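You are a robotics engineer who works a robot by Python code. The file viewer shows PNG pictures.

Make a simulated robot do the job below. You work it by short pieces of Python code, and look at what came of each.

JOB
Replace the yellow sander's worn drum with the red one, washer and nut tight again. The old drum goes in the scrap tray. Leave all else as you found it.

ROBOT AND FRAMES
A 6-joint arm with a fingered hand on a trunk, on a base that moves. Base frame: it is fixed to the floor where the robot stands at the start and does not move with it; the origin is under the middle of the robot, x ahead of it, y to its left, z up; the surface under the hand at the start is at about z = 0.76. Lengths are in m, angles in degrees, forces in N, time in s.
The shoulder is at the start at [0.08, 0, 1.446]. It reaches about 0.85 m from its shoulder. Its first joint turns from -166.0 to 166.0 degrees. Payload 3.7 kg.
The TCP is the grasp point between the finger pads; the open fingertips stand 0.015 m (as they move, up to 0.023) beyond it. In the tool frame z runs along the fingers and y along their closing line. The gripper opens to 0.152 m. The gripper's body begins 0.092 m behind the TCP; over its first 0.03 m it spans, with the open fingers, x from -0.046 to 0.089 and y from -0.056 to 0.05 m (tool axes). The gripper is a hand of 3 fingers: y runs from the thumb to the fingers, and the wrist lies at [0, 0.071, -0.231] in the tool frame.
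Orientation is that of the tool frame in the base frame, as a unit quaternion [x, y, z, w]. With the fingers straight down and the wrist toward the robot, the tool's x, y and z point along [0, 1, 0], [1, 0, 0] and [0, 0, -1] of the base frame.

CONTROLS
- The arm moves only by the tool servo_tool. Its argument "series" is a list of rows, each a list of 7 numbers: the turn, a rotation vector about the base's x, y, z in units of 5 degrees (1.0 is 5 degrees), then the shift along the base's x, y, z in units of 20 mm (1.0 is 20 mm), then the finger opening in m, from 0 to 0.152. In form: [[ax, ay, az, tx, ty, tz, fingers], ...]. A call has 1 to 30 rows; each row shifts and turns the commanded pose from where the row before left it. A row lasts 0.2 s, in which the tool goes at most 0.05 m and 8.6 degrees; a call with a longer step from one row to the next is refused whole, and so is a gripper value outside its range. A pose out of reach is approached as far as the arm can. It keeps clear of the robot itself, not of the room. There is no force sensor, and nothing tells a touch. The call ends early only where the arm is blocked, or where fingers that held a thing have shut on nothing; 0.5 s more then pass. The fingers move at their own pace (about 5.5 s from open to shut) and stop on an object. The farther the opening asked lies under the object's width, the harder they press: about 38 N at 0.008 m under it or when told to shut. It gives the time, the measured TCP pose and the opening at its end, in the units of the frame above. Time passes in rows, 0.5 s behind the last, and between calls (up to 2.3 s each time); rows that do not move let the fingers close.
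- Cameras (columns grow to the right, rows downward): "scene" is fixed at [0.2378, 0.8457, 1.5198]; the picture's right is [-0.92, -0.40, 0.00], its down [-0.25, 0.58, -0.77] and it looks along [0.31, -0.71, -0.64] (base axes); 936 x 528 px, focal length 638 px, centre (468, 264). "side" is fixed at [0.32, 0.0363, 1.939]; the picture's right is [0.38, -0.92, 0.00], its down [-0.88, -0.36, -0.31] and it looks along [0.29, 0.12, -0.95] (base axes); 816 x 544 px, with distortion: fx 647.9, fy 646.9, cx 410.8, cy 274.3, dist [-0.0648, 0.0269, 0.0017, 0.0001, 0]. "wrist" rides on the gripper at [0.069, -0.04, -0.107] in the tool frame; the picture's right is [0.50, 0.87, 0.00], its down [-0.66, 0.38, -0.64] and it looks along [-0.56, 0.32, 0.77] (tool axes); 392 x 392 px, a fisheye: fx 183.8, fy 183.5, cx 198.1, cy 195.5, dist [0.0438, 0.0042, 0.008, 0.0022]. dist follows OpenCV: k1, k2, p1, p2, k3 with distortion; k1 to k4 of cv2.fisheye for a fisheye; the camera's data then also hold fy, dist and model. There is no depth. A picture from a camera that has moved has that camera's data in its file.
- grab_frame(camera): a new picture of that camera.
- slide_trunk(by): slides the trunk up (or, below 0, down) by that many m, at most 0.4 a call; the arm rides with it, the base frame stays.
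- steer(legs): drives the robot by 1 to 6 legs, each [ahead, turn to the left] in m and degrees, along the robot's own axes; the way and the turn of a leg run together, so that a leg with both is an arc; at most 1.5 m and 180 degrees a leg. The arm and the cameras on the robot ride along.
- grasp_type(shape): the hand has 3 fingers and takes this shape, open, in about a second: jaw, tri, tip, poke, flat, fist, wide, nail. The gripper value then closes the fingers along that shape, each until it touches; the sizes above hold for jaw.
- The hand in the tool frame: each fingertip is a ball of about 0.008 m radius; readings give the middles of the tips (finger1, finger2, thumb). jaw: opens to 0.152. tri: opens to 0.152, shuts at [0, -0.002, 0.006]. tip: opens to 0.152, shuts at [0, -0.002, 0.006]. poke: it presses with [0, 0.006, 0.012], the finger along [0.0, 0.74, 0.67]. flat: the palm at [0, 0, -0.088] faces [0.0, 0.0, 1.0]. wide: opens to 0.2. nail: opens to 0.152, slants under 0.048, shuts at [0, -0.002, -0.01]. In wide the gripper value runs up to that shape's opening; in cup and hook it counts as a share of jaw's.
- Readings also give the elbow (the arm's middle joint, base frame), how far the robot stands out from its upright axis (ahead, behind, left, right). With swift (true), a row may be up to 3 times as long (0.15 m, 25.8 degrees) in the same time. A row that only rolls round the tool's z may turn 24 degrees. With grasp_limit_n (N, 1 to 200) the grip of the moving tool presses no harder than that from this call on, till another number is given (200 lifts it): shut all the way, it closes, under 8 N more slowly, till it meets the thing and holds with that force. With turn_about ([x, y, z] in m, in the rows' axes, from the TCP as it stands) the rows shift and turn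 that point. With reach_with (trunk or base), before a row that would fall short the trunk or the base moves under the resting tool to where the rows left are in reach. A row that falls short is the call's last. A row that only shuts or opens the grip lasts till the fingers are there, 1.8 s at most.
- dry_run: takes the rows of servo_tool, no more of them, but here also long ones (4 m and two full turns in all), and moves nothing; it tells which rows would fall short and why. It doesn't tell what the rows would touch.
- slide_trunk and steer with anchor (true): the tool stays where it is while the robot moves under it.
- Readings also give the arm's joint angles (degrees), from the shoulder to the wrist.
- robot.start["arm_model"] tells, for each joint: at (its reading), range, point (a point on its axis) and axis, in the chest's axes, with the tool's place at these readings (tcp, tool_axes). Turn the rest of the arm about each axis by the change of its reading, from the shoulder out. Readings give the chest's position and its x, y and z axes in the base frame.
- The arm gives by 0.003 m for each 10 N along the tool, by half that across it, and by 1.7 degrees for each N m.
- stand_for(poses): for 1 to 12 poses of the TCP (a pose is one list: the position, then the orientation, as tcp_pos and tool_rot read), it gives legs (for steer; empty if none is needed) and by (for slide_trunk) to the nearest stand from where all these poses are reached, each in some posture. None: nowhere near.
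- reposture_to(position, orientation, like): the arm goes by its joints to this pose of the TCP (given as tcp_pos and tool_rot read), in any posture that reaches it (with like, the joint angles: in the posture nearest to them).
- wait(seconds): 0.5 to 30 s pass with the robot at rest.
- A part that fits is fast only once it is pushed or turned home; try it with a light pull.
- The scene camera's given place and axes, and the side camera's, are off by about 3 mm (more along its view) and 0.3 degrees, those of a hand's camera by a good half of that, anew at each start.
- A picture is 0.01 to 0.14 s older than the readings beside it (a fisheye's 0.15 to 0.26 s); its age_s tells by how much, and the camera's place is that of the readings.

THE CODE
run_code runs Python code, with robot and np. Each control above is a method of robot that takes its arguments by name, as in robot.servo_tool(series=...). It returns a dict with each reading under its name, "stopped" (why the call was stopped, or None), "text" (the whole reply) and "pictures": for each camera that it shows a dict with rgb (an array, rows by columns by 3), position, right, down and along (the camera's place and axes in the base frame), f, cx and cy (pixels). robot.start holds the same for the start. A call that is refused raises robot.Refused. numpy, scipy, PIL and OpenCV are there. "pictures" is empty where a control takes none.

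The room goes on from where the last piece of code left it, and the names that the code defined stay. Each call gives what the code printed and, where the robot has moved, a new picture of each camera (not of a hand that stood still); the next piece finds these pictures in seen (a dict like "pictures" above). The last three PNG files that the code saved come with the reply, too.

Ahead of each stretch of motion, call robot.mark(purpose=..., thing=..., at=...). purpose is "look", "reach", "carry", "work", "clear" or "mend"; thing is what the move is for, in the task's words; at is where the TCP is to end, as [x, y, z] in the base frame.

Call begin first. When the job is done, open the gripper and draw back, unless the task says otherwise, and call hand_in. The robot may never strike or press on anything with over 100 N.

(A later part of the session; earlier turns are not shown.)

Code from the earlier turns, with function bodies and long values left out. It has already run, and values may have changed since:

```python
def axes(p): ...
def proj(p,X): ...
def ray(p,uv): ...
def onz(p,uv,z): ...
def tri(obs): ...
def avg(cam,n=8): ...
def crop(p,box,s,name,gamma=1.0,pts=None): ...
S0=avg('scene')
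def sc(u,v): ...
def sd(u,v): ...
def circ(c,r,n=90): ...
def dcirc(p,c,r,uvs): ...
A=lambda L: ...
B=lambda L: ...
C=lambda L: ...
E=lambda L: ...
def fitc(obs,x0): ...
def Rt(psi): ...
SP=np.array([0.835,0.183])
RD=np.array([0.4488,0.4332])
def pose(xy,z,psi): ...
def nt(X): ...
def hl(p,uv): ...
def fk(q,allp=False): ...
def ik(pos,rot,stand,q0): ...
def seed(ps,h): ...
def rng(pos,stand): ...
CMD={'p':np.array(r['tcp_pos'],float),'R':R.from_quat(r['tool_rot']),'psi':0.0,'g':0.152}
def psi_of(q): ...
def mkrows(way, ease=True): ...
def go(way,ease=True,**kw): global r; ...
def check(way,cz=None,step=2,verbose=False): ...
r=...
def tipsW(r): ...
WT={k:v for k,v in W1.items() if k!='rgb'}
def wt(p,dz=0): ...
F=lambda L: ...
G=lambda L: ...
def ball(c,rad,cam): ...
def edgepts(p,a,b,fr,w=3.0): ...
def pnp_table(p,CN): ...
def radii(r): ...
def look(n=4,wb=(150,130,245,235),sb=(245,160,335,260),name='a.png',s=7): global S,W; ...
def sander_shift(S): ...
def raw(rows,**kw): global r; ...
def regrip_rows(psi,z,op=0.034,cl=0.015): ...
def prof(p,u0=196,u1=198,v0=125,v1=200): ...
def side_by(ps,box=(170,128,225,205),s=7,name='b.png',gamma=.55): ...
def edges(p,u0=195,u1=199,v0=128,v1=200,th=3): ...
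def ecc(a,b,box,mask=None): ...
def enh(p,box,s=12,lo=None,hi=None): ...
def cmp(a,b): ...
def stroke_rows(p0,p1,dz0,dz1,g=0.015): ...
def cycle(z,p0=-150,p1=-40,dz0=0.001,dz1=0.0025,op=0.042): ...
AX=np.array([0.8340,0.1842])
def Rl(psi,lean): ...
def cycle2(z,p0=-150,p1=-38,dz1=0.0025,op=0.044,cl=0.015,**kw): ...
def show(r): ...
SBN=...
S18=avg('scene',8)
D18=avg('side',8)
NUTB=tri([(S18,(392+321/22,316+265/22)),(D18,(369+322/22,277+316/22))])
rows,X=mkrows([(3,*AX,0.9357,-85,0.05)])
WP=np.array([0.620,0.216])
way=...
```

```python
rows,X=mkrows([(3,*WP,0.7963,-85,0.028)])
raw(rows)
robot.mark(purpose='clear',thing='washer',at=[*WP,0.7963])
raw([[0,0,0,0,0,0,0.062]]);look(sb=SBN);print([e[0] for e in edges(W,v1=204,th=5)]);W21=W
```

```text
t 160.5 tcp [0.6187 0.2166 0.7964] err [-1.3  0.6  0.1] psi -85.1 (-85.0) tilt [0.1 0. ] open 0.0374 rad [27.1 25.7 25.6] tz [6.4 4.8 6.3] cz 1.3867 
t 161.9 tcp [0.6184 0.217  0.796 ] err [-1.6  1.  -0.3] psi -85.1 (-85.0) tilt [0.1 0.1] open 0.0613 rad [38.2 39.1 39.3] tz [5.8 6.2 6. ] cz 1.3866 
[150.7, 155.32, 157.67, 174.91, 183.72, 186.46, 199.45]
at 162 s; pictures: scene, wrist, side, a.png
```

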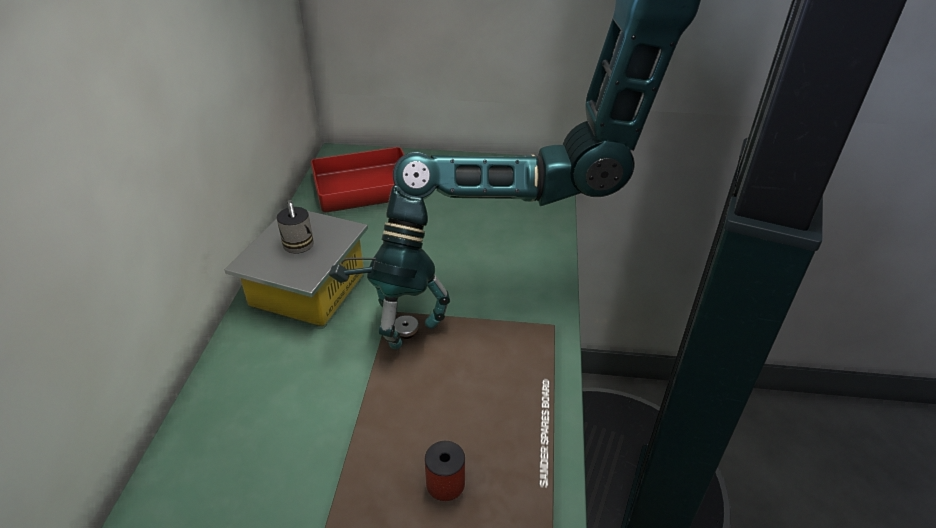

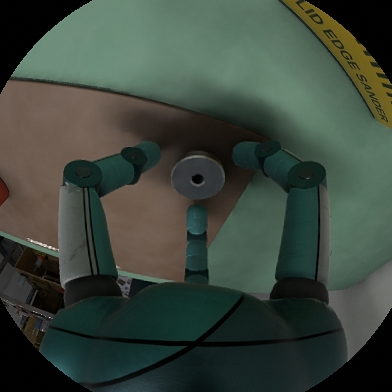

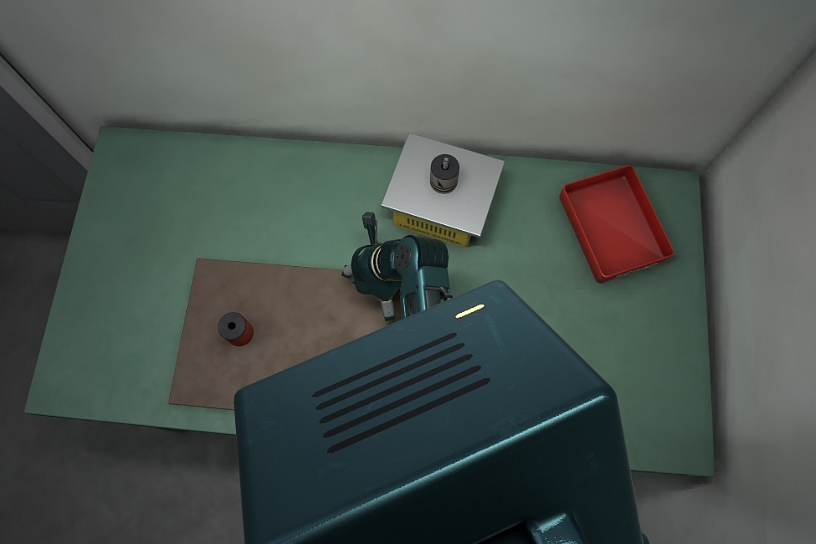

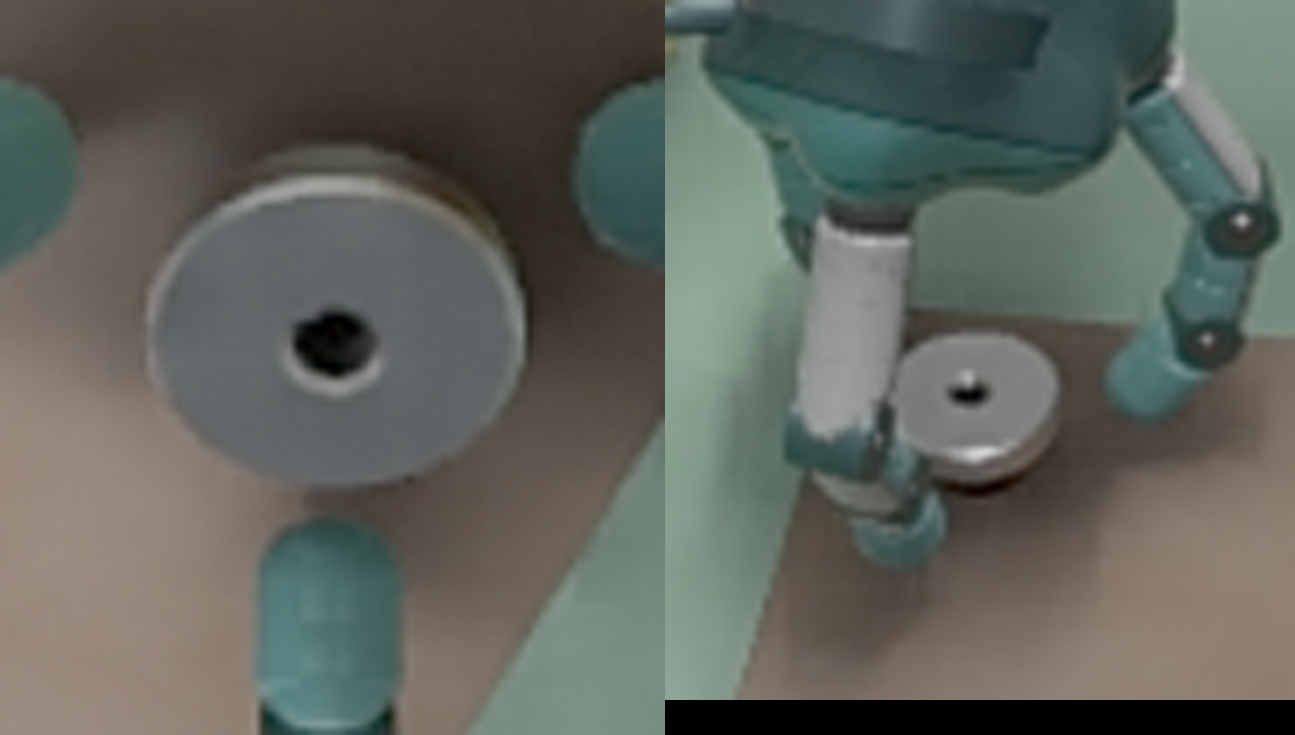

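```python
for ps in (-170,-178,-184): print(ik([0.88,-0.16,0.808],Rt(ps),(0.269,0,0,1.386),[17,39,0,38,9,-38,160]))
way=[(4,*WP,0.86,-85,0.07),(9,0.70,0.203,0.968,-85,0.07),(15,0.827,0.1852,0.992,-85,0.07),(17,*AX,0.975,-85,0.07),(23,*AX,0.908,-85,0.066)]
if check(way):
    robot.mark(purpose='reach',thing='worn drum',at=[*AX,0.908])
    go(way);look(wb=(135,125,260,265),s=6);W22=W;r22=r
```

```text
(array([ 20.4825,  42.9359,   0.    ,  27.3135,  31.4308, -38.7225,
       130.239 ]), np.float64(3.335533629973768e-14))
(array([ 19.4463,  40.6161,   0.    ,  32.1168,  23.0034, -36.9964,
       144.525 ]), np.float64(1.1429361169626285e-14))
(array([ 18.6183,  39.5798,   0.    ,  34.2172,  16.1134, -35.8047,
       155.5185]), np.float64(5.328986638735796e-12))
max step 0.0 0.0325 worst 0.0 min elbow 59
t 166.9 tcp [0.8327 0.184  0.9066] err [-1.3 -0.2 -1.4] psi -85.1 (-85.0) tilt [0.1 0. ] open 0.0662 rad [43.  41.6 40.6] tz [5.7 5.9 6.2] cz 1.3866
at 167 s; pictures: scene, wrist, side, a.png
```

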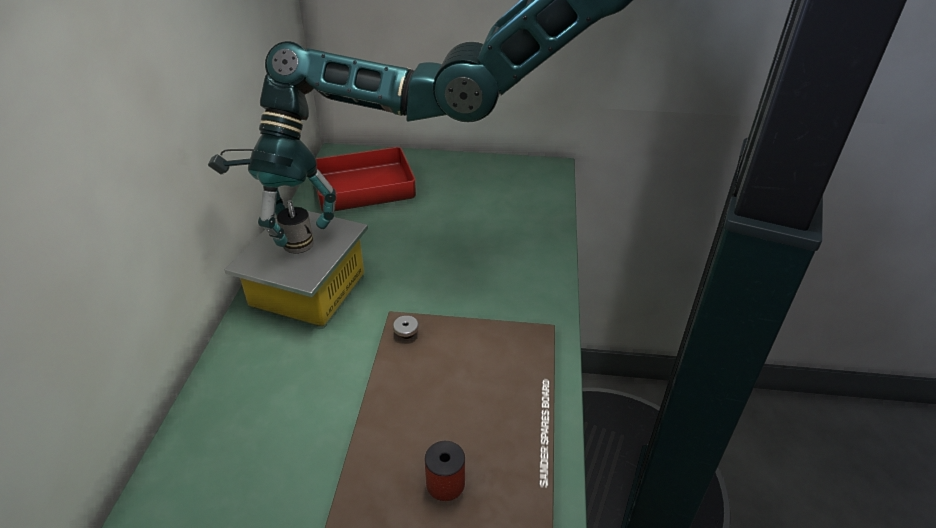

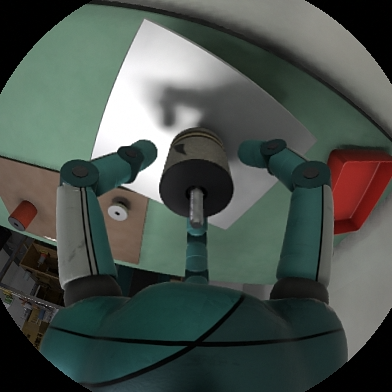

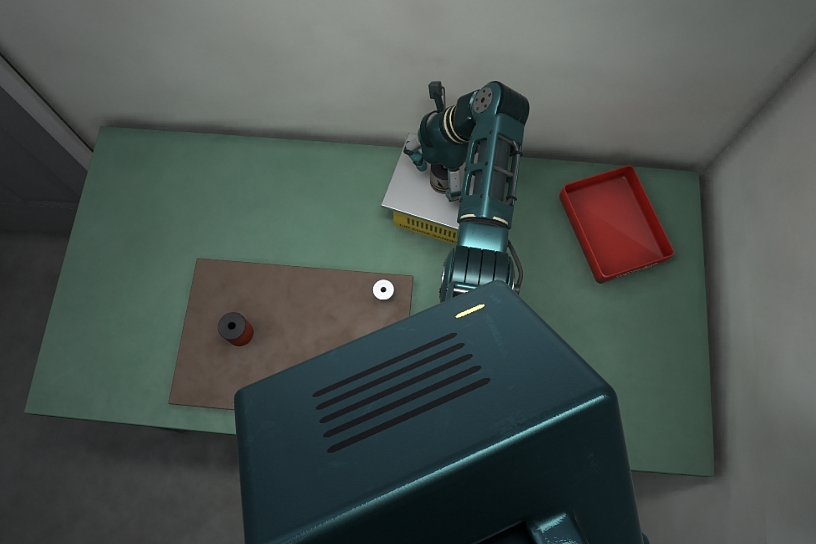

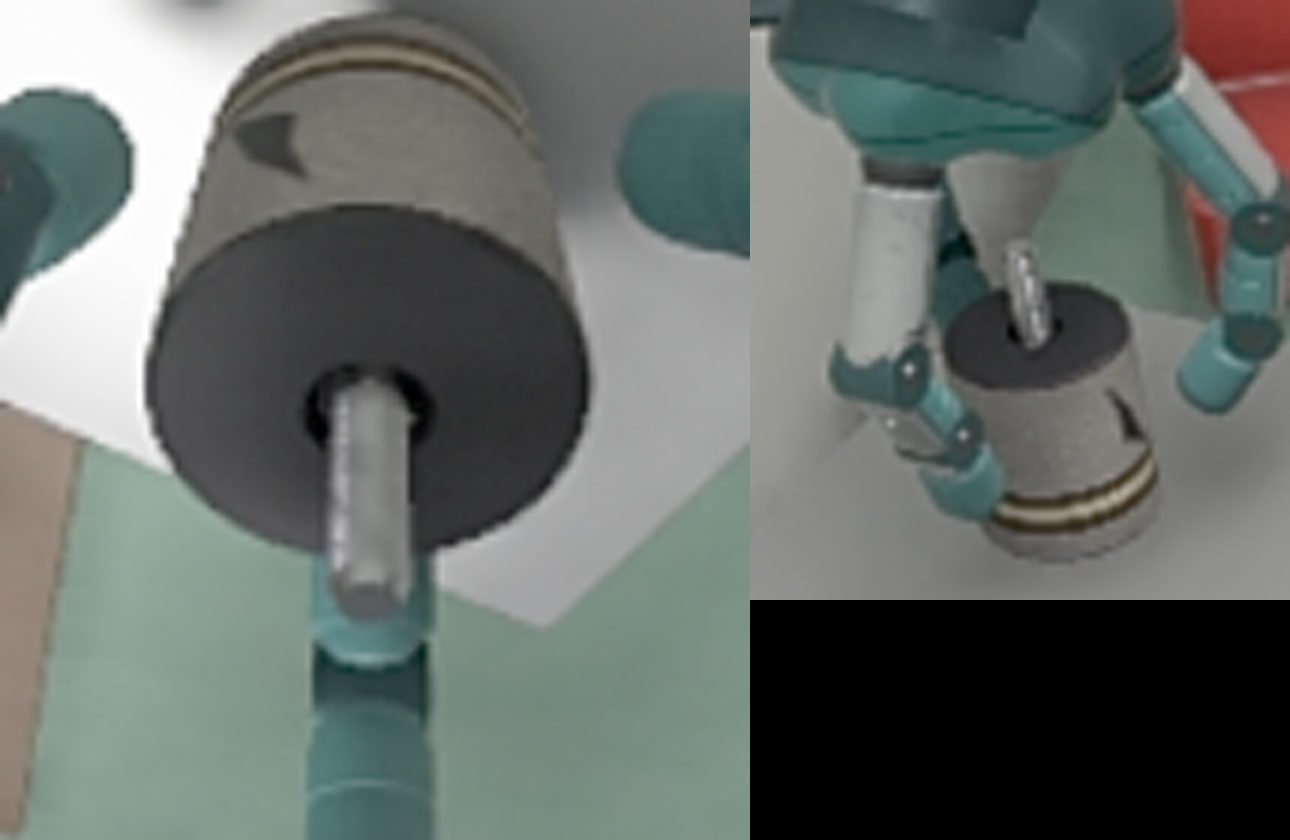

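```python
raw([[0,0,0,0,0,0,0.038]]*2,grasp_limit_n=15);W23=avg('wrist',5);r23=r
robot.mark(purpose='carry',thing='worn drum',at=[0.88,-0.16,0.81])
go([(3,*AX,0.918,-85,0.038),(12,*AX,1.016,-85,0.038)]);look(wb=(135,105,260,245),sb=(245,130,335,270),s=6);W24=W;r24=r;S24=S;print(sander_shift(S))
```

```text
t 168.1 tcp [0.8328 0.1834 0.9055] err [-1.2 -0.8 -2.5] psi -85.1 (-85.0) tilt [0.1 0.1] open 0.0478 rad [31.9 29.2 31. ] tz [4.8 5.9 5.4] cz 1.3866 
t 171.0 tcp [0.8323 0.1848 1.017 ] err [-1.7  0.6  1. ] psi -85.1 (-85.0) tilt [0.1 0.1] open 0.0478 rad [31.9 29.2 30. ] tz [4.8 5.9 5.3] cz 1.3866 
[[-0.24, -0.09], [-0.05, -0.02], [-0.05, -0.28]]
at 171 s; pictures: scene, wrist, side, a.png
```

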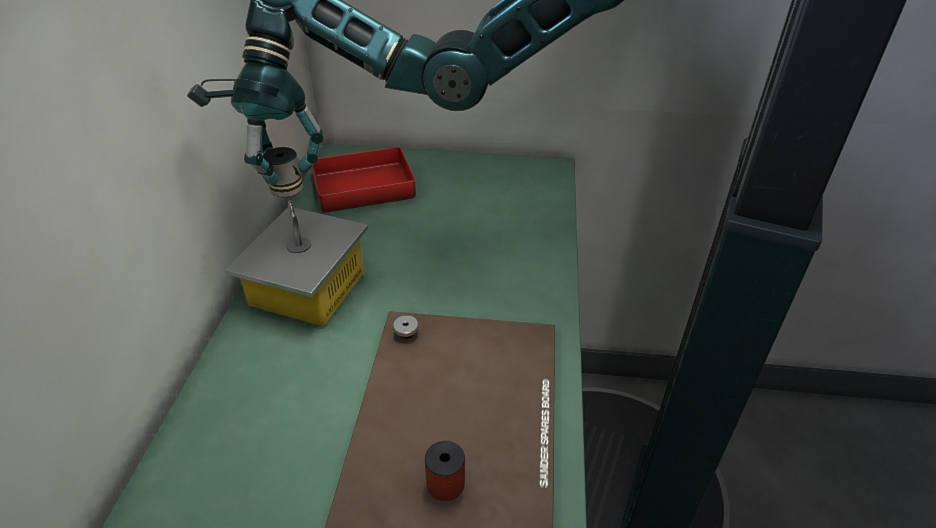

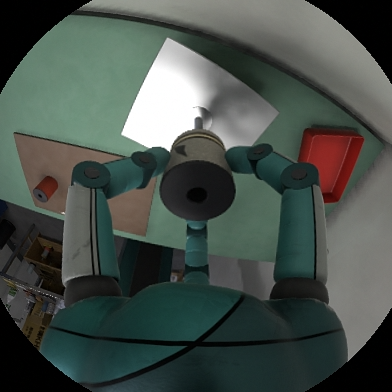

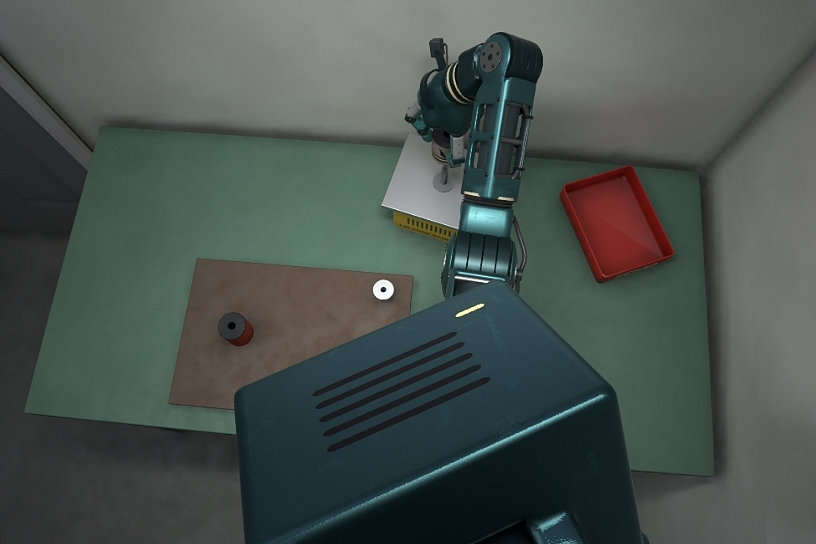

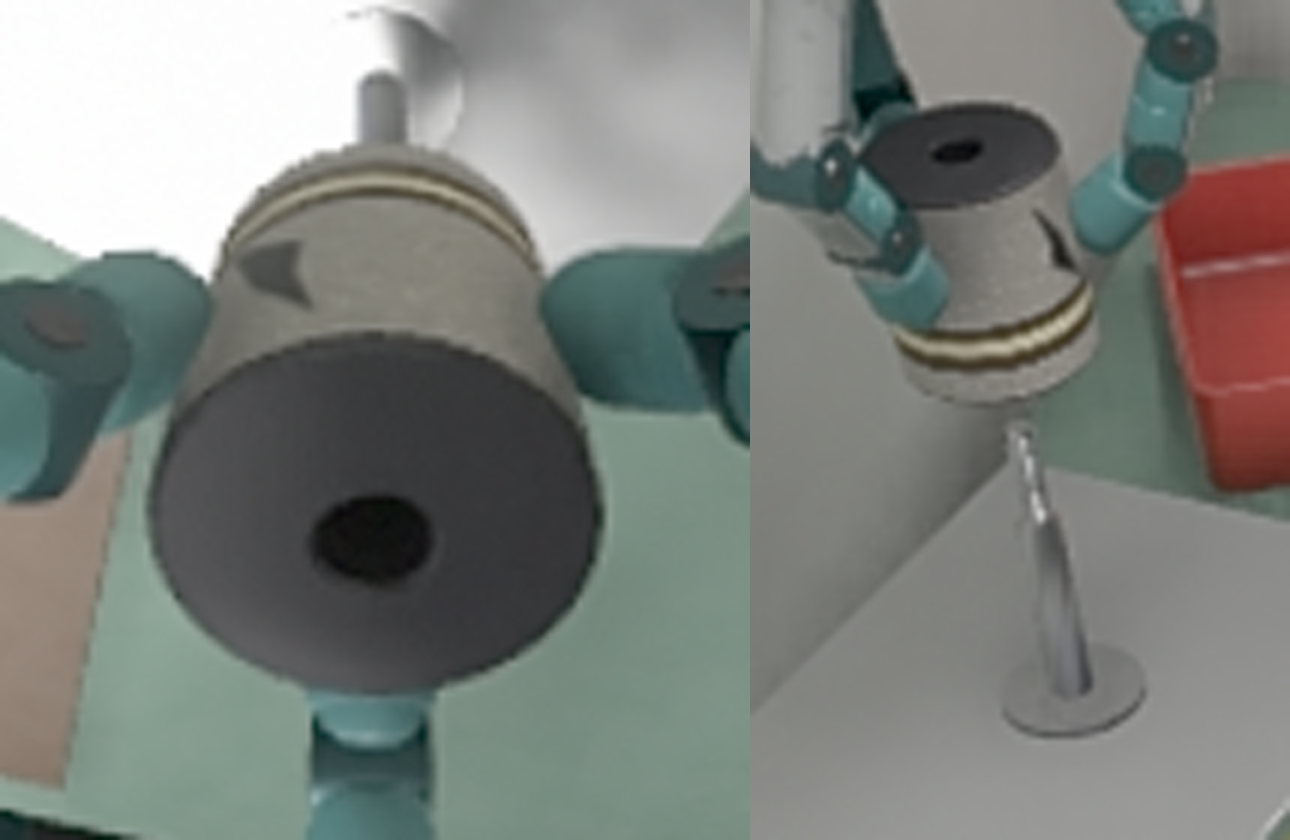

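```python
TP=np.array([0.88,-0.16])
way=[(8,0.845,0.03,1.0,-135,0.038),(14,0.875,-0.135,0.915,-174,0.038),(17,*TP,0.86,-180,0.038),(23,*TP,0.8085,-180,0.038)]
if check(way):
    go(way);u,v=proj(S0,[*TP,.80])[0].astype(int);SBT=(u-50,v-70,u+50,v+50);look(wb=(135,105,260,245),sb=SBT,s=6);print(r['joint angles'])
    print(ecc(W24,W,(175,150,220,205)))
```

```text
max step 8.31 0.0366 worst 0.0 min elbow 34
t 176.1 tcp [ 0.8786 -0.1602  0.8079] err [-1.4 -0.2 -0.6] psi -179.8 (-180.0) tilt [ 0.  -0.2] open 0.048 rad [31.9 30.  30. ] tz [4.8 5.4 5.3] cz 1.3866 
[19.1, 39.9, 0.0, 33.7, 20.6, -37.0, 148.2]
(array([-1.3 , -0.18]), 12.8)
at 176 s; pictures: scene, wrist, side, a.png
```

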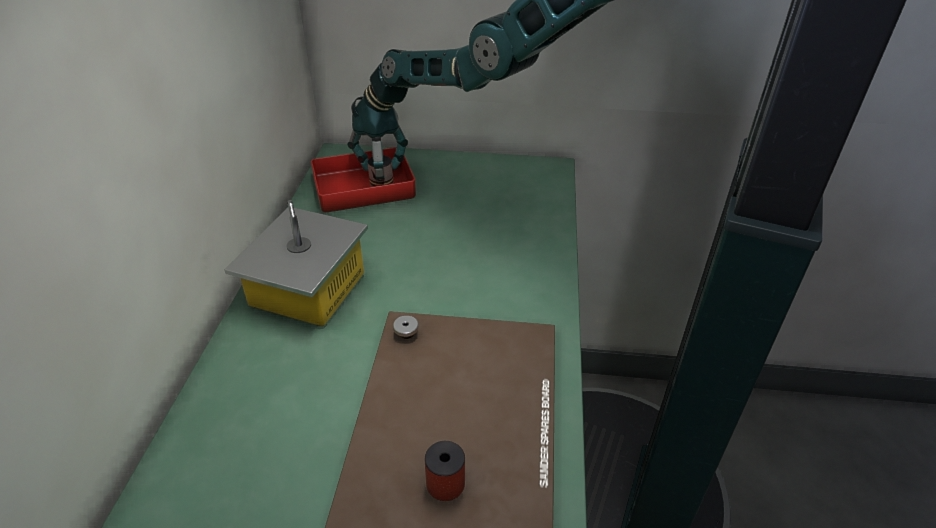

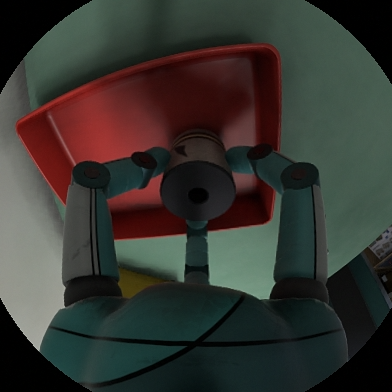

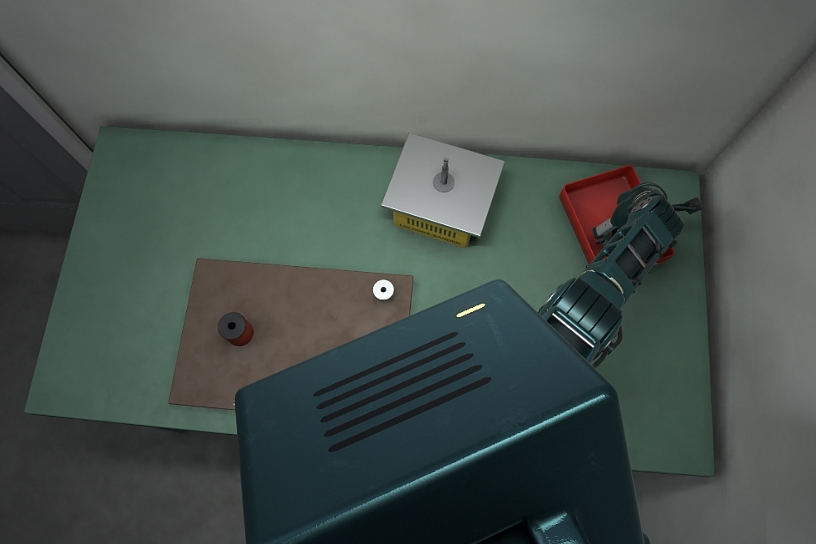

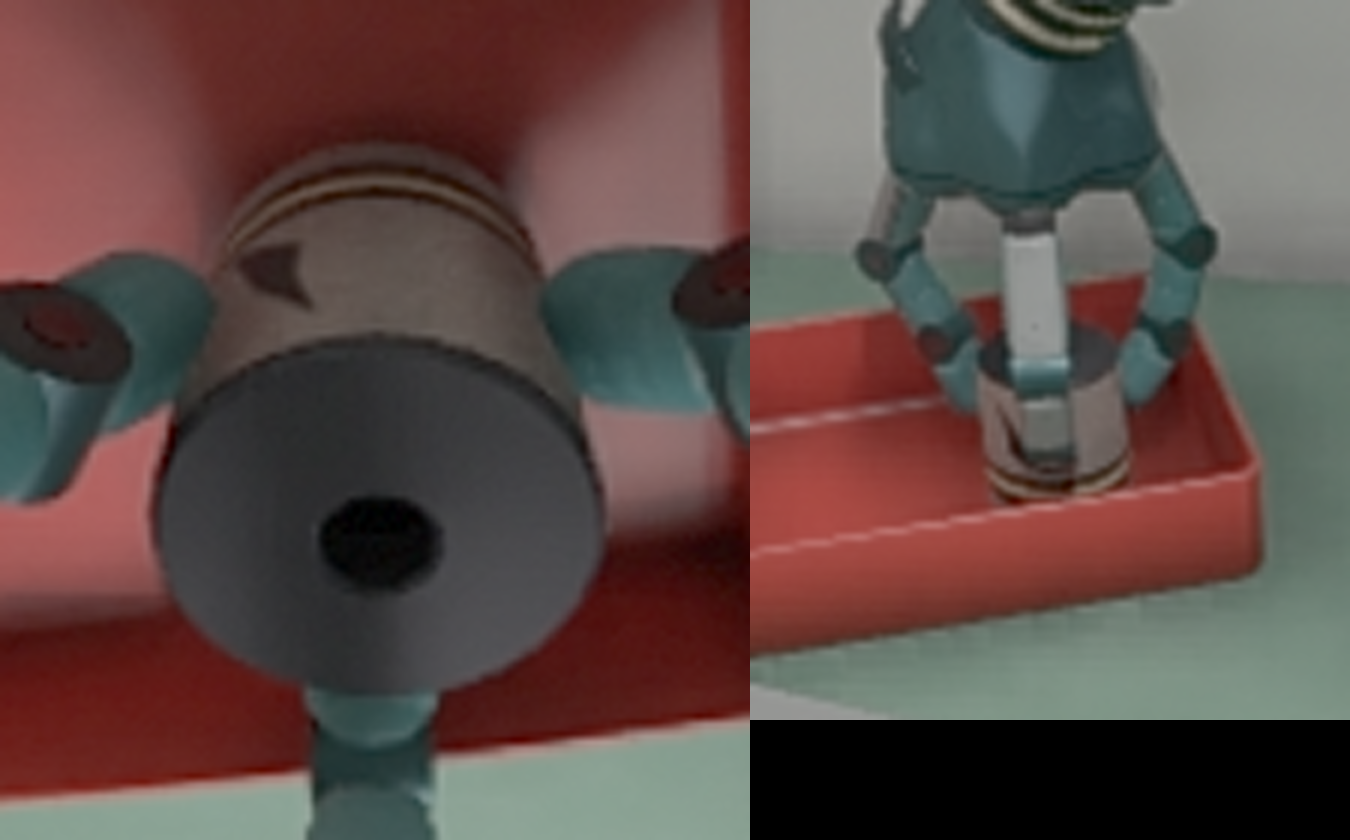

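```python
robot.mark(purpose='clear',thing='worn drum',at=[*TP,0.808])
raw([[0,0,0,0,0,0,0.07]])
RP=RD+[-0.001,0.001]
def azm(p): return np.degrees(np.arctan2(p[1],p[0]-0.349))
def mid(f): p=TP+(RP-TP)*f;return p,azm(p)-160
(p1,a1),(p2,a2),(p3,a3)=mid(.2),mid(.5),mid(.85)
way=[(4,*TP,0.875,-180,0.072),(9,*p1,0.925,a1,0.072),(15,*p2,0.925,a2,0.072),(22,*p3,0.895,a3,0.072),(27,*RP,0.855,-85,0.072)]
if check(way):
    robot.mark(purpose='reach',thing='red drum',at=[*RP,0.807])
    go(way);u,v=proj(S0,[*RD,.82])[0].astype(int);SBR=(u-55,v-75,u+55,v+55);look(wb=(135,105,260,245),sb=SBR,s=6);print(r['joint angles'])
    z=r['tcp_pos'][2];crop(wt(W),(150,100,245,200),10,'b.png',.6,[(circ([0,0,z-.822],.025),(255,255,0)),(circ([0,0,z-.822],.007),(0,255,0))])
```

```text
t 177.4 tcp [ 0.8778 -0.1604  0.8081] err [-2.2 -0.4 -0.4] psi -179.8 (-180.0) tilt [ 0.  -0.2] open 0.0702 rad [42.8 42.4 43.1] tz [6.1 5.9 5.9] cz 1.3866 
max step 6.84 0.0401 worst 0.0 min elbow 34
t 183.3 tcp [0.4466 0.4347 0.8554] err [-1.2  0.5  0.4] psi -84.8 (-85.0) tilt [-0.1 -0. ] open 0.0721 rad [44.8 43.4 44.3] tz [6.  6.8 5.8] cz 1.3866 
[-74.1, 13.9, 0.0, 88.7, 14.8, -65.2, 157.3]
at 183 s; pictures: scene, wrist, side, a.png, b.png
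```

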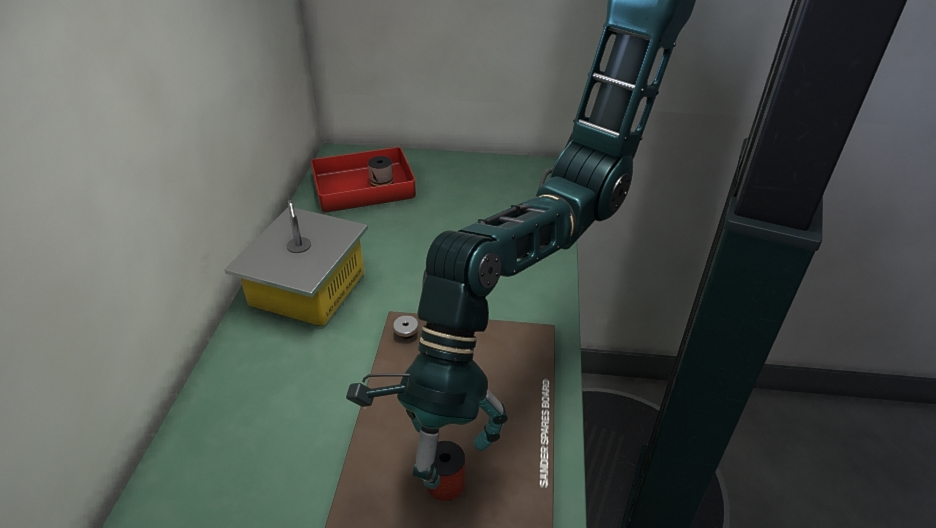

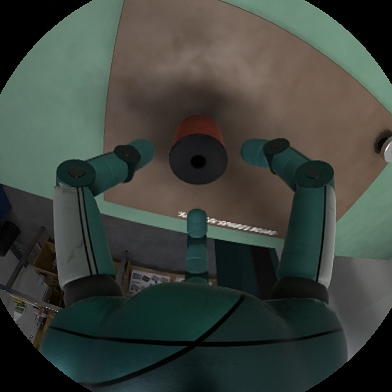

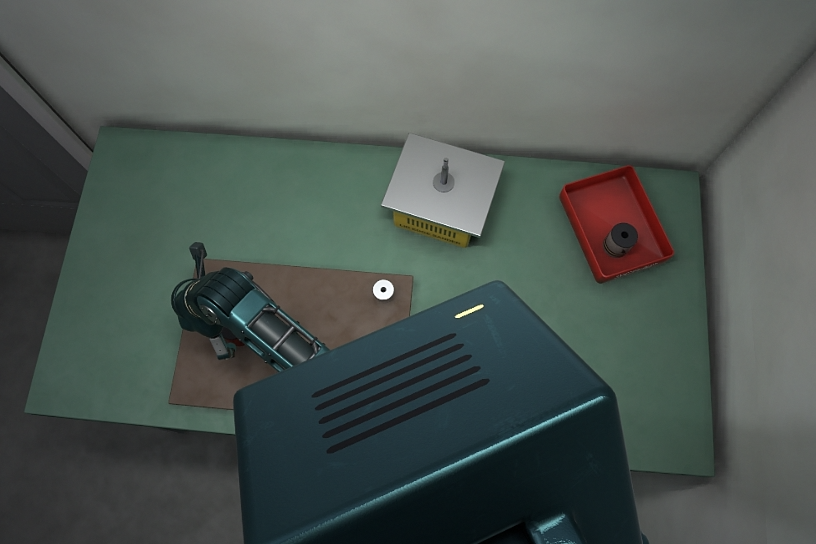

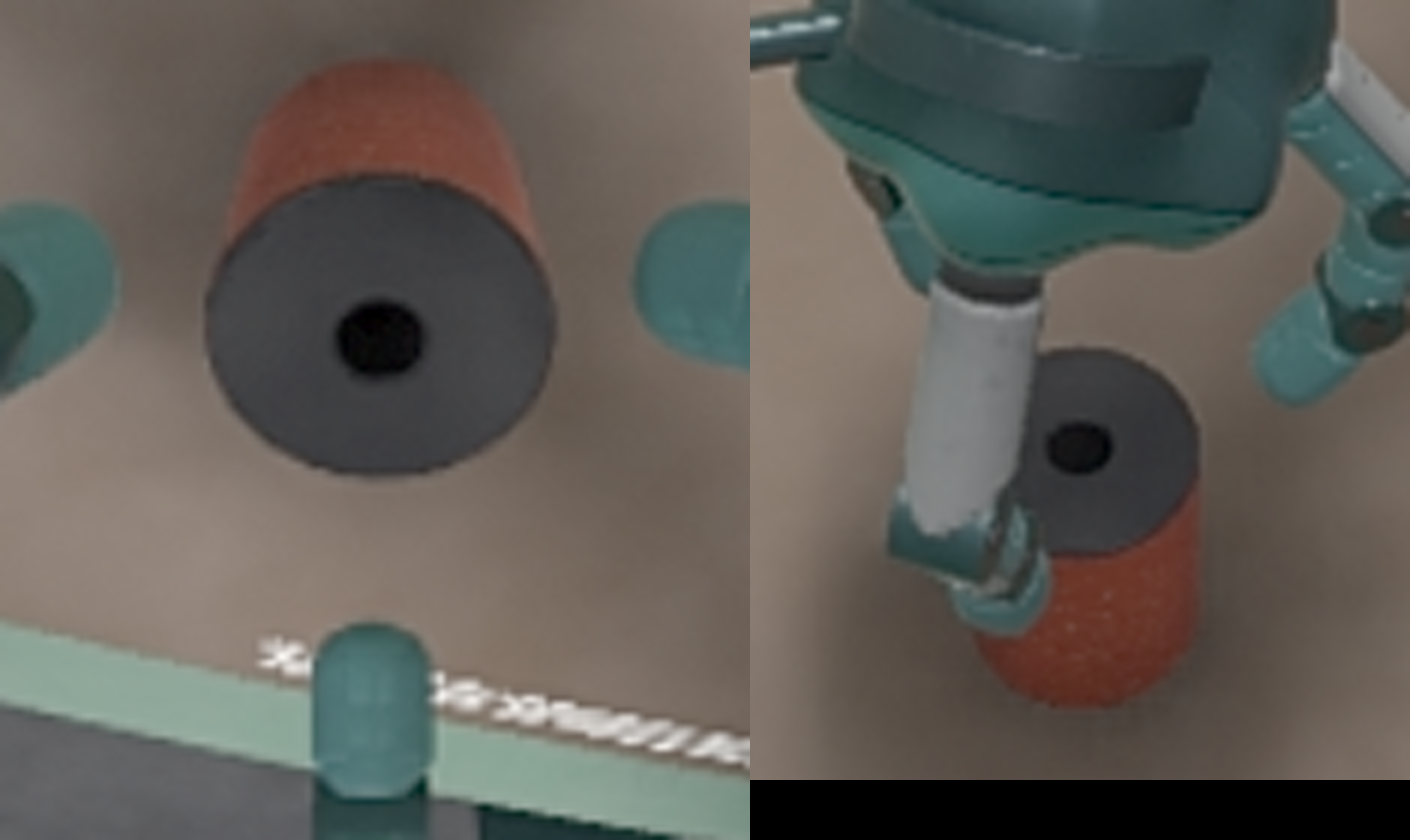

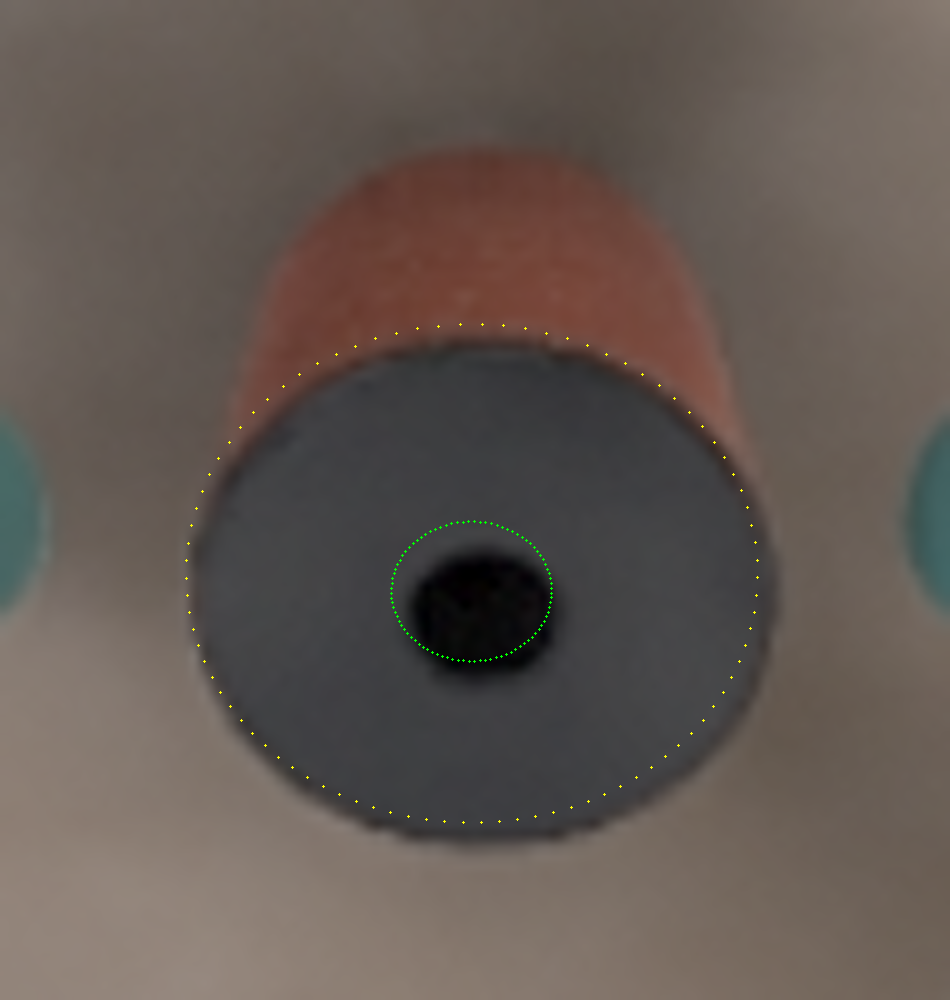

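```python
RP=RP+[0.0006,-0.0008]
rows,X=mkrows([(5,*RP,0.8098,-85,0.064)])
raw(rows+[[0,0,0,0,0,0,0.038]]*2,grasp_limit_n=15);W25=avg('wrist',4)
way=[(4,*RP,0.87,-85,0.038),(12,0.64,0.31,1.0,-85,0.038),(19,0.825,0.19,1.022,-85,0.038),(23,*AX,1.006,-85,0.038)]
if 0.044<r['opening']<0.054 and check(way):
    robot.mark(purpose='carry',thing='red drum',at=[*AX,0.907])
    go(way);look(wb=(135,105,260,245),sb=(245,130,335,270),s=6);W26=W;S26=S
    side_by([W23,W25,W26],box=(150,115,245,230),s=5)
```

```text
t 185.6 tcp [0.4472 0.4331 0.8093] err [-1.2 -0.3 -0.5] psi -85.0 (-85.0) tilt [-0.1  0.1] open 0.0467 rad [29.6 29.7 29.8] tz [5.1 5.  5.5] cz 1.3866 
max step 0.0 0.0411 worst 0.0 min elbow 74
t 190.7 tcp [0.8326 0.1852 1.005 ] err [-1.4  1.  -1. ] psi -84.8 (-85.0) tilt [-0.1  0.1] open 0.0465 rad [29.6 29.7 29.8] tz [5.1 5.  5.5] cz 1.3866
at 191 s; pictures: scene, wrist, side, a.png, b.png
```

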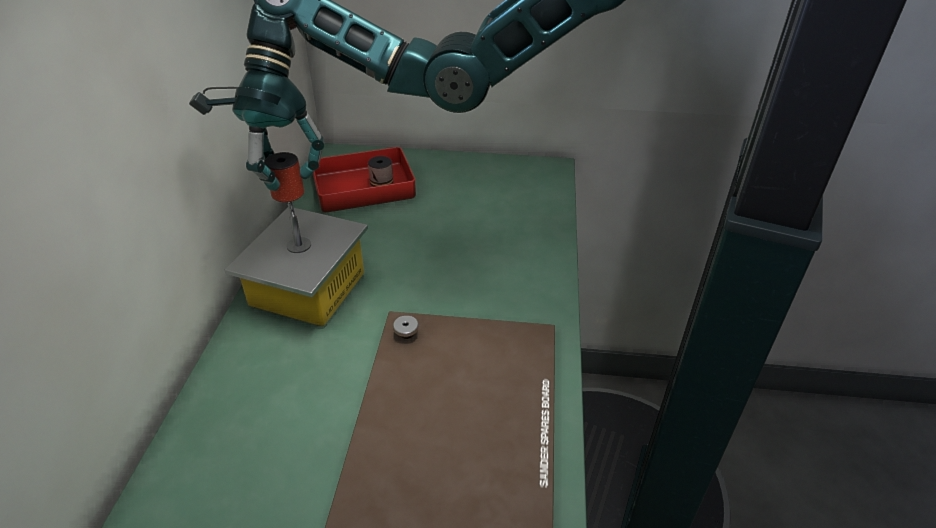

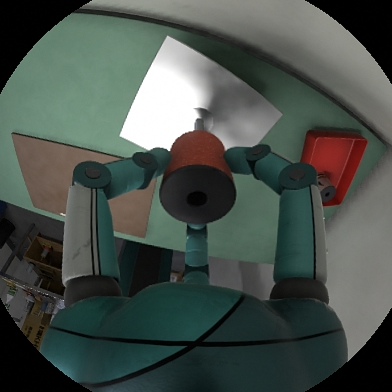

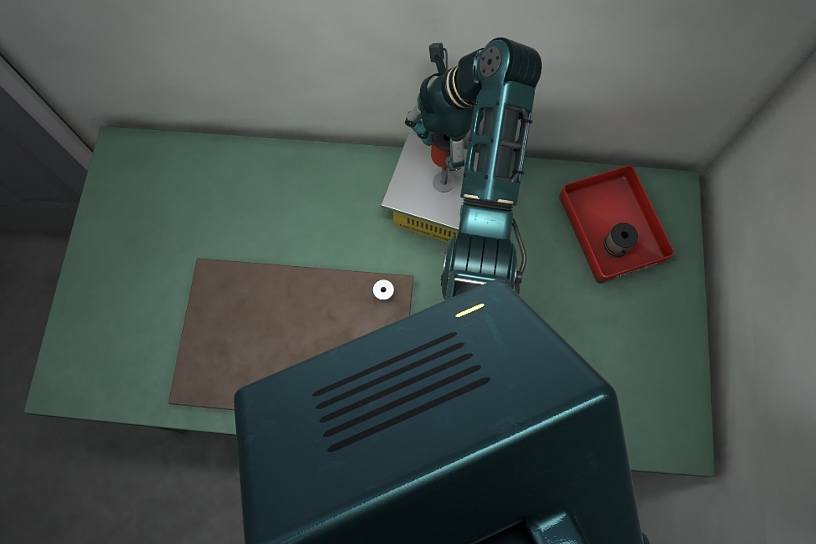

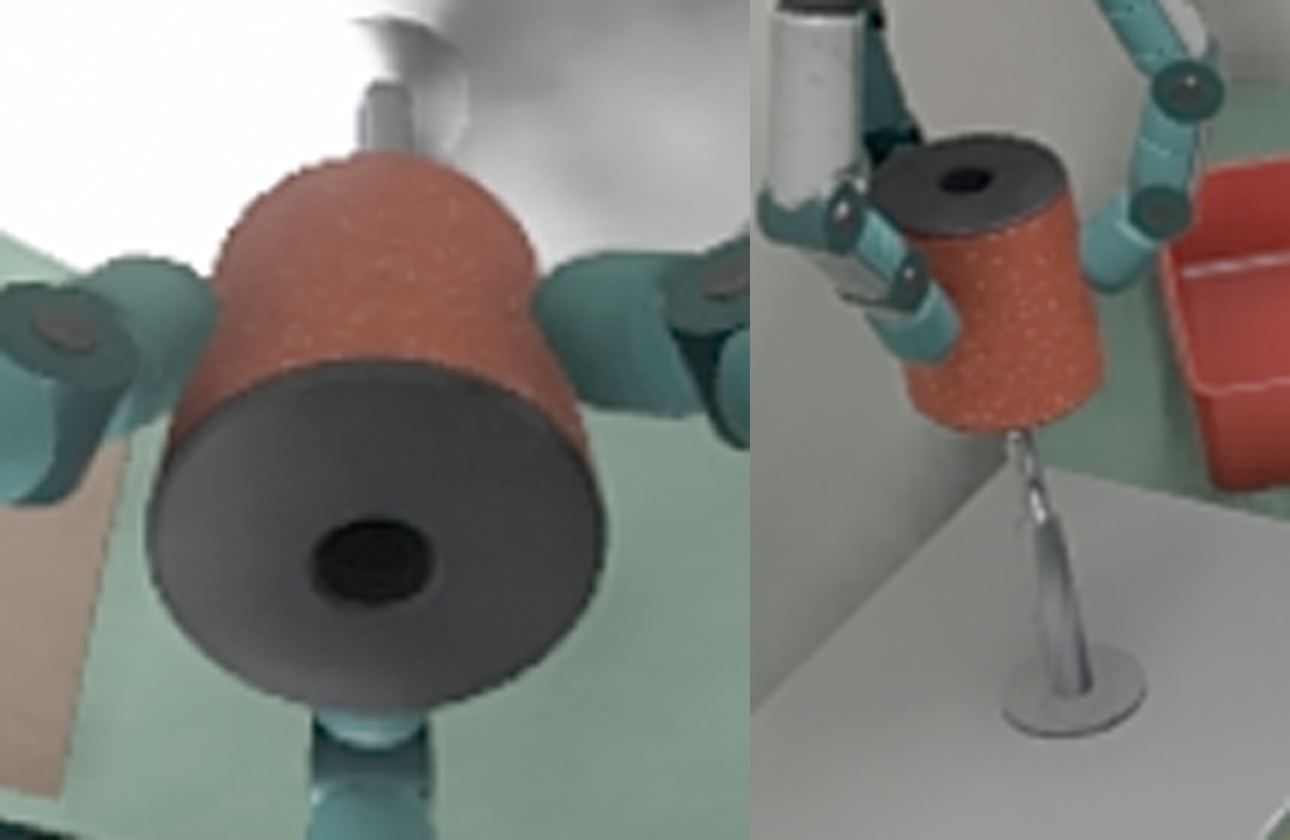

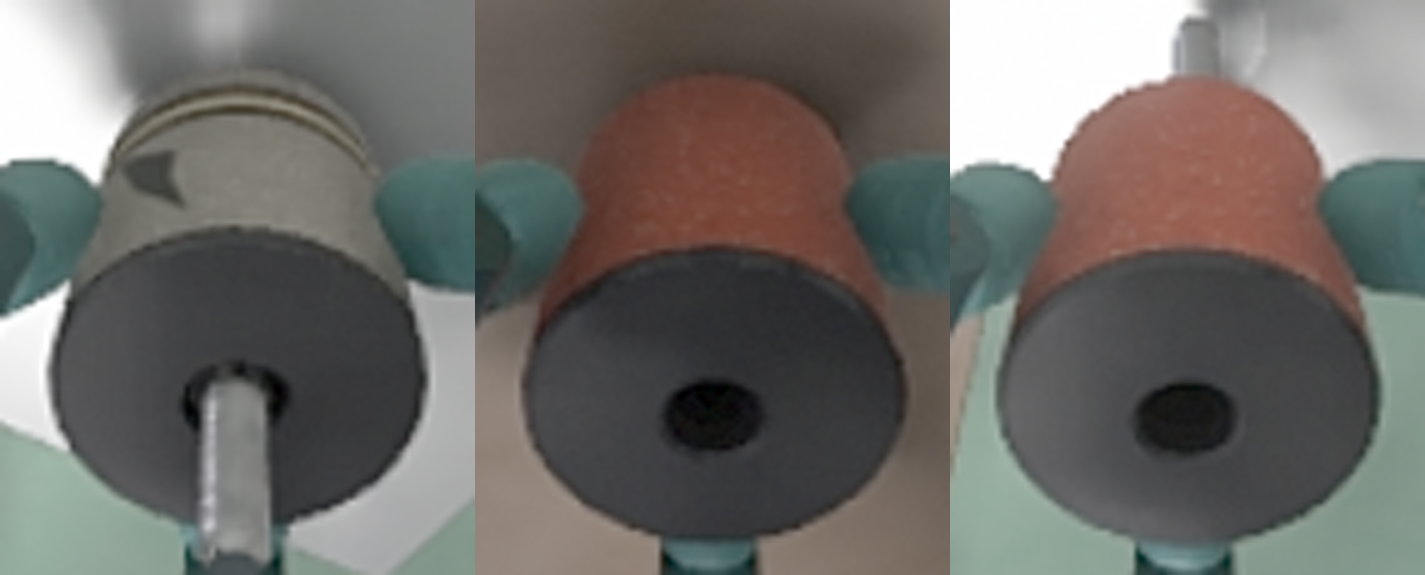

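```python
A2=AX+[0.0003,-0.0005]
go([(4,*A2,0.986,-85,0.038)],ease=False)
if r['tcp_pos'][2]-CMD['p'][2]<0.002 and not r['stopped']:
    go([(6,*A2,0.954,-85,0.038)],ease=False)
look(wb=(135,105,260,245),sb=(245,130,335,270),s=6);print(ecc(W26,W,(180,185,215,212)))
```

```text
t 192.0 tcp [0.8345 0.1853 0.9855] err [ 0.2  1.6 -0.5] psi -85.0 (-85.0) tilt [-0.1  0.1] open 0.0464 rad [29.6 29.7 29.8] tz [5.1 5.  5.5] cz 1.3866 
t 193.7 tcp [0.8335 0.1845 0.9545] err [-0.8  0.8  0.5] psi -85.0 (-85.0) tilt [-0.2  0.1] open 0.0463 rad [29.6 29.7 29.8] tz [5.1 5.  5.5] cz 1.3866 
(array([-0.4 , -0.02]), 0.9)
at 194 s; pictures: scene, wrist, side, a.png
```

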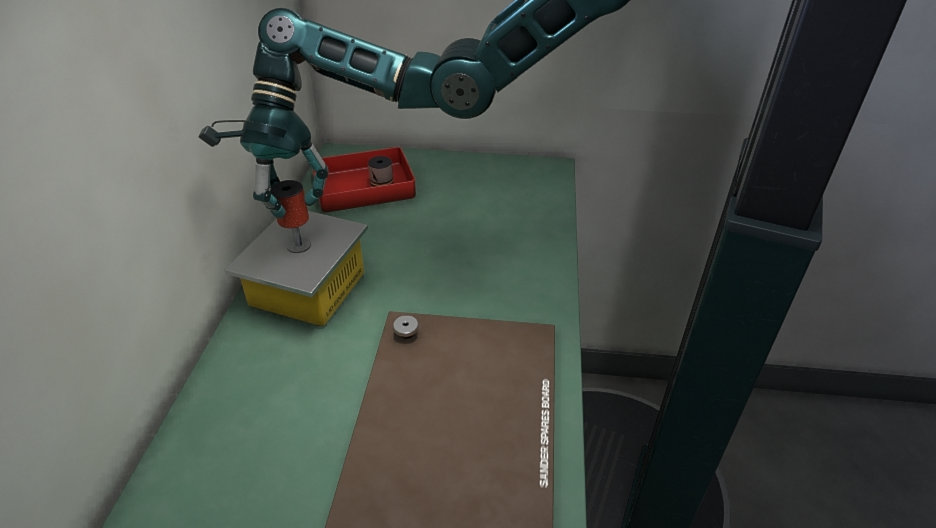

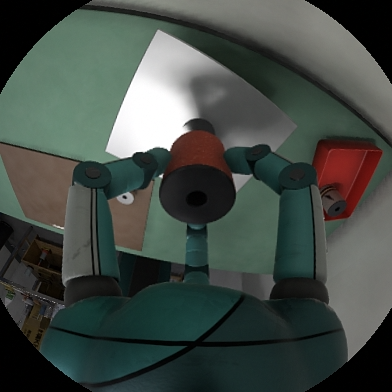

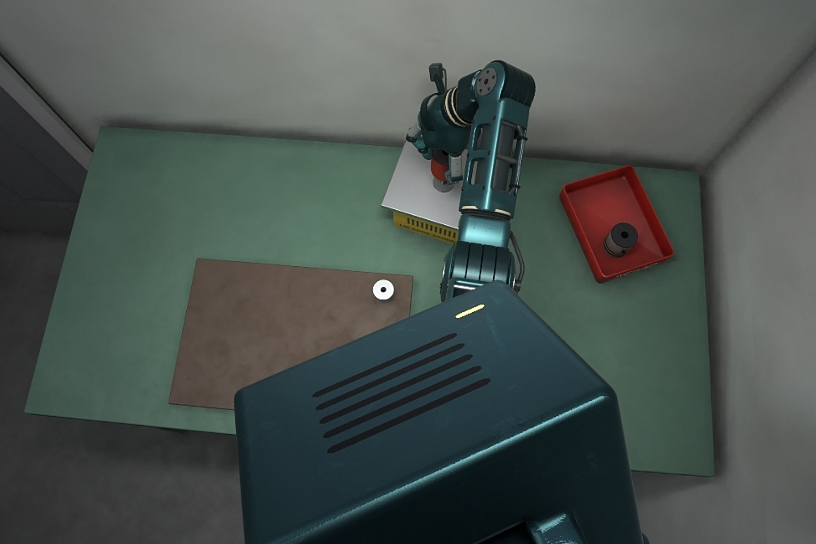

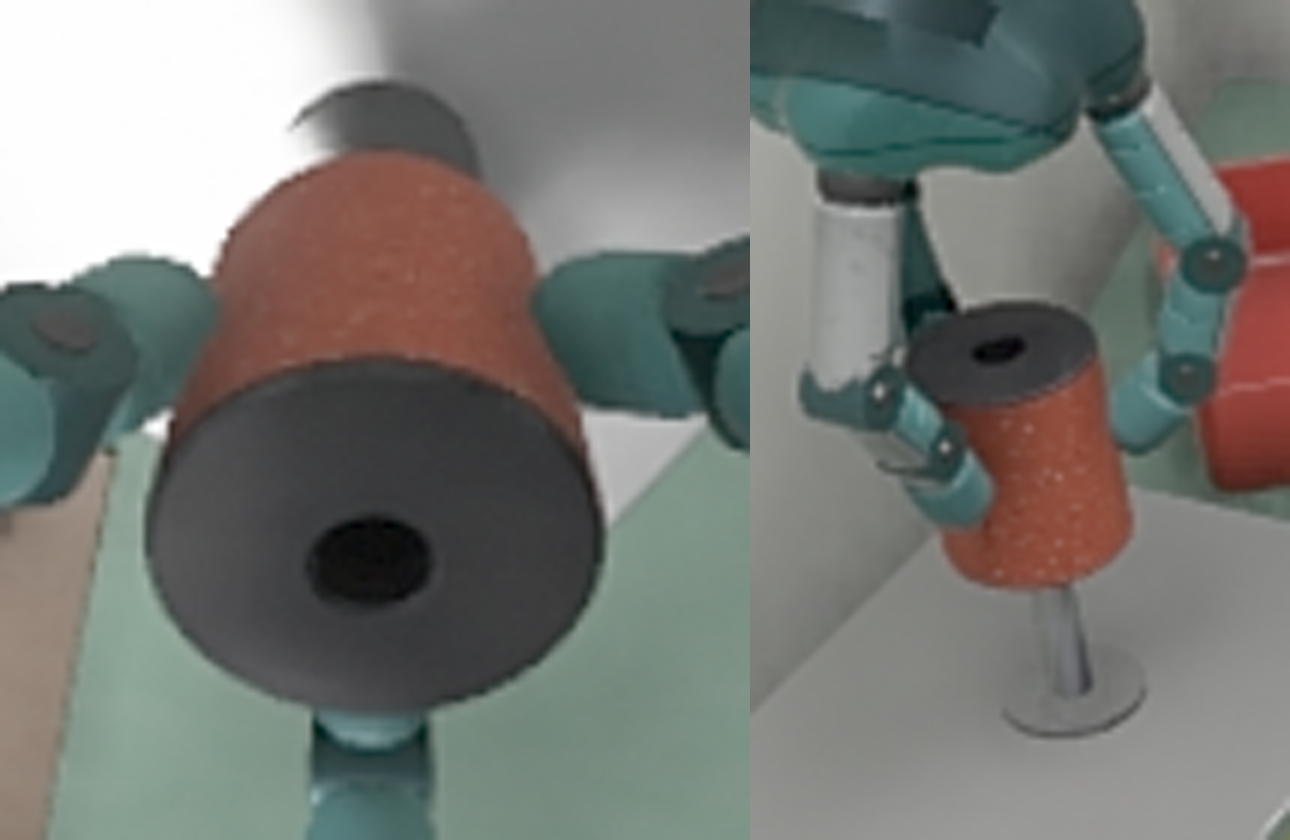

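```python
go([(5,*AX,0.912,-85,0.038),(8,*AX,0.9015,-85,0.038)])
look(wb=(135,125,260,265),s=6);W27=W;print(ecc(W26,W,(180,158,215,172)))
crop(S,(265,190,325,260),12,'b.png',.6,[(circ([*SP,.9224],.025),(0,255,255)),(circ([0.8358,0.183,.8635],.025),(0,255,0))])
```

```text
t 195.8 tcp [0.8333 0.1841 0.904 ] err [-0.7 -0.1  2.5] psi -85.0 (-85.0) tilt [-0.1  0.1] open 0.0462 rad [29.6 29.7 29.8] tz [5.1 4.7 5.5] cz 1.3855 
(array([-0.94,  0.33]), 2.2)
at 196 s; pictures: scene, wrist, side, a.png, b.png
```

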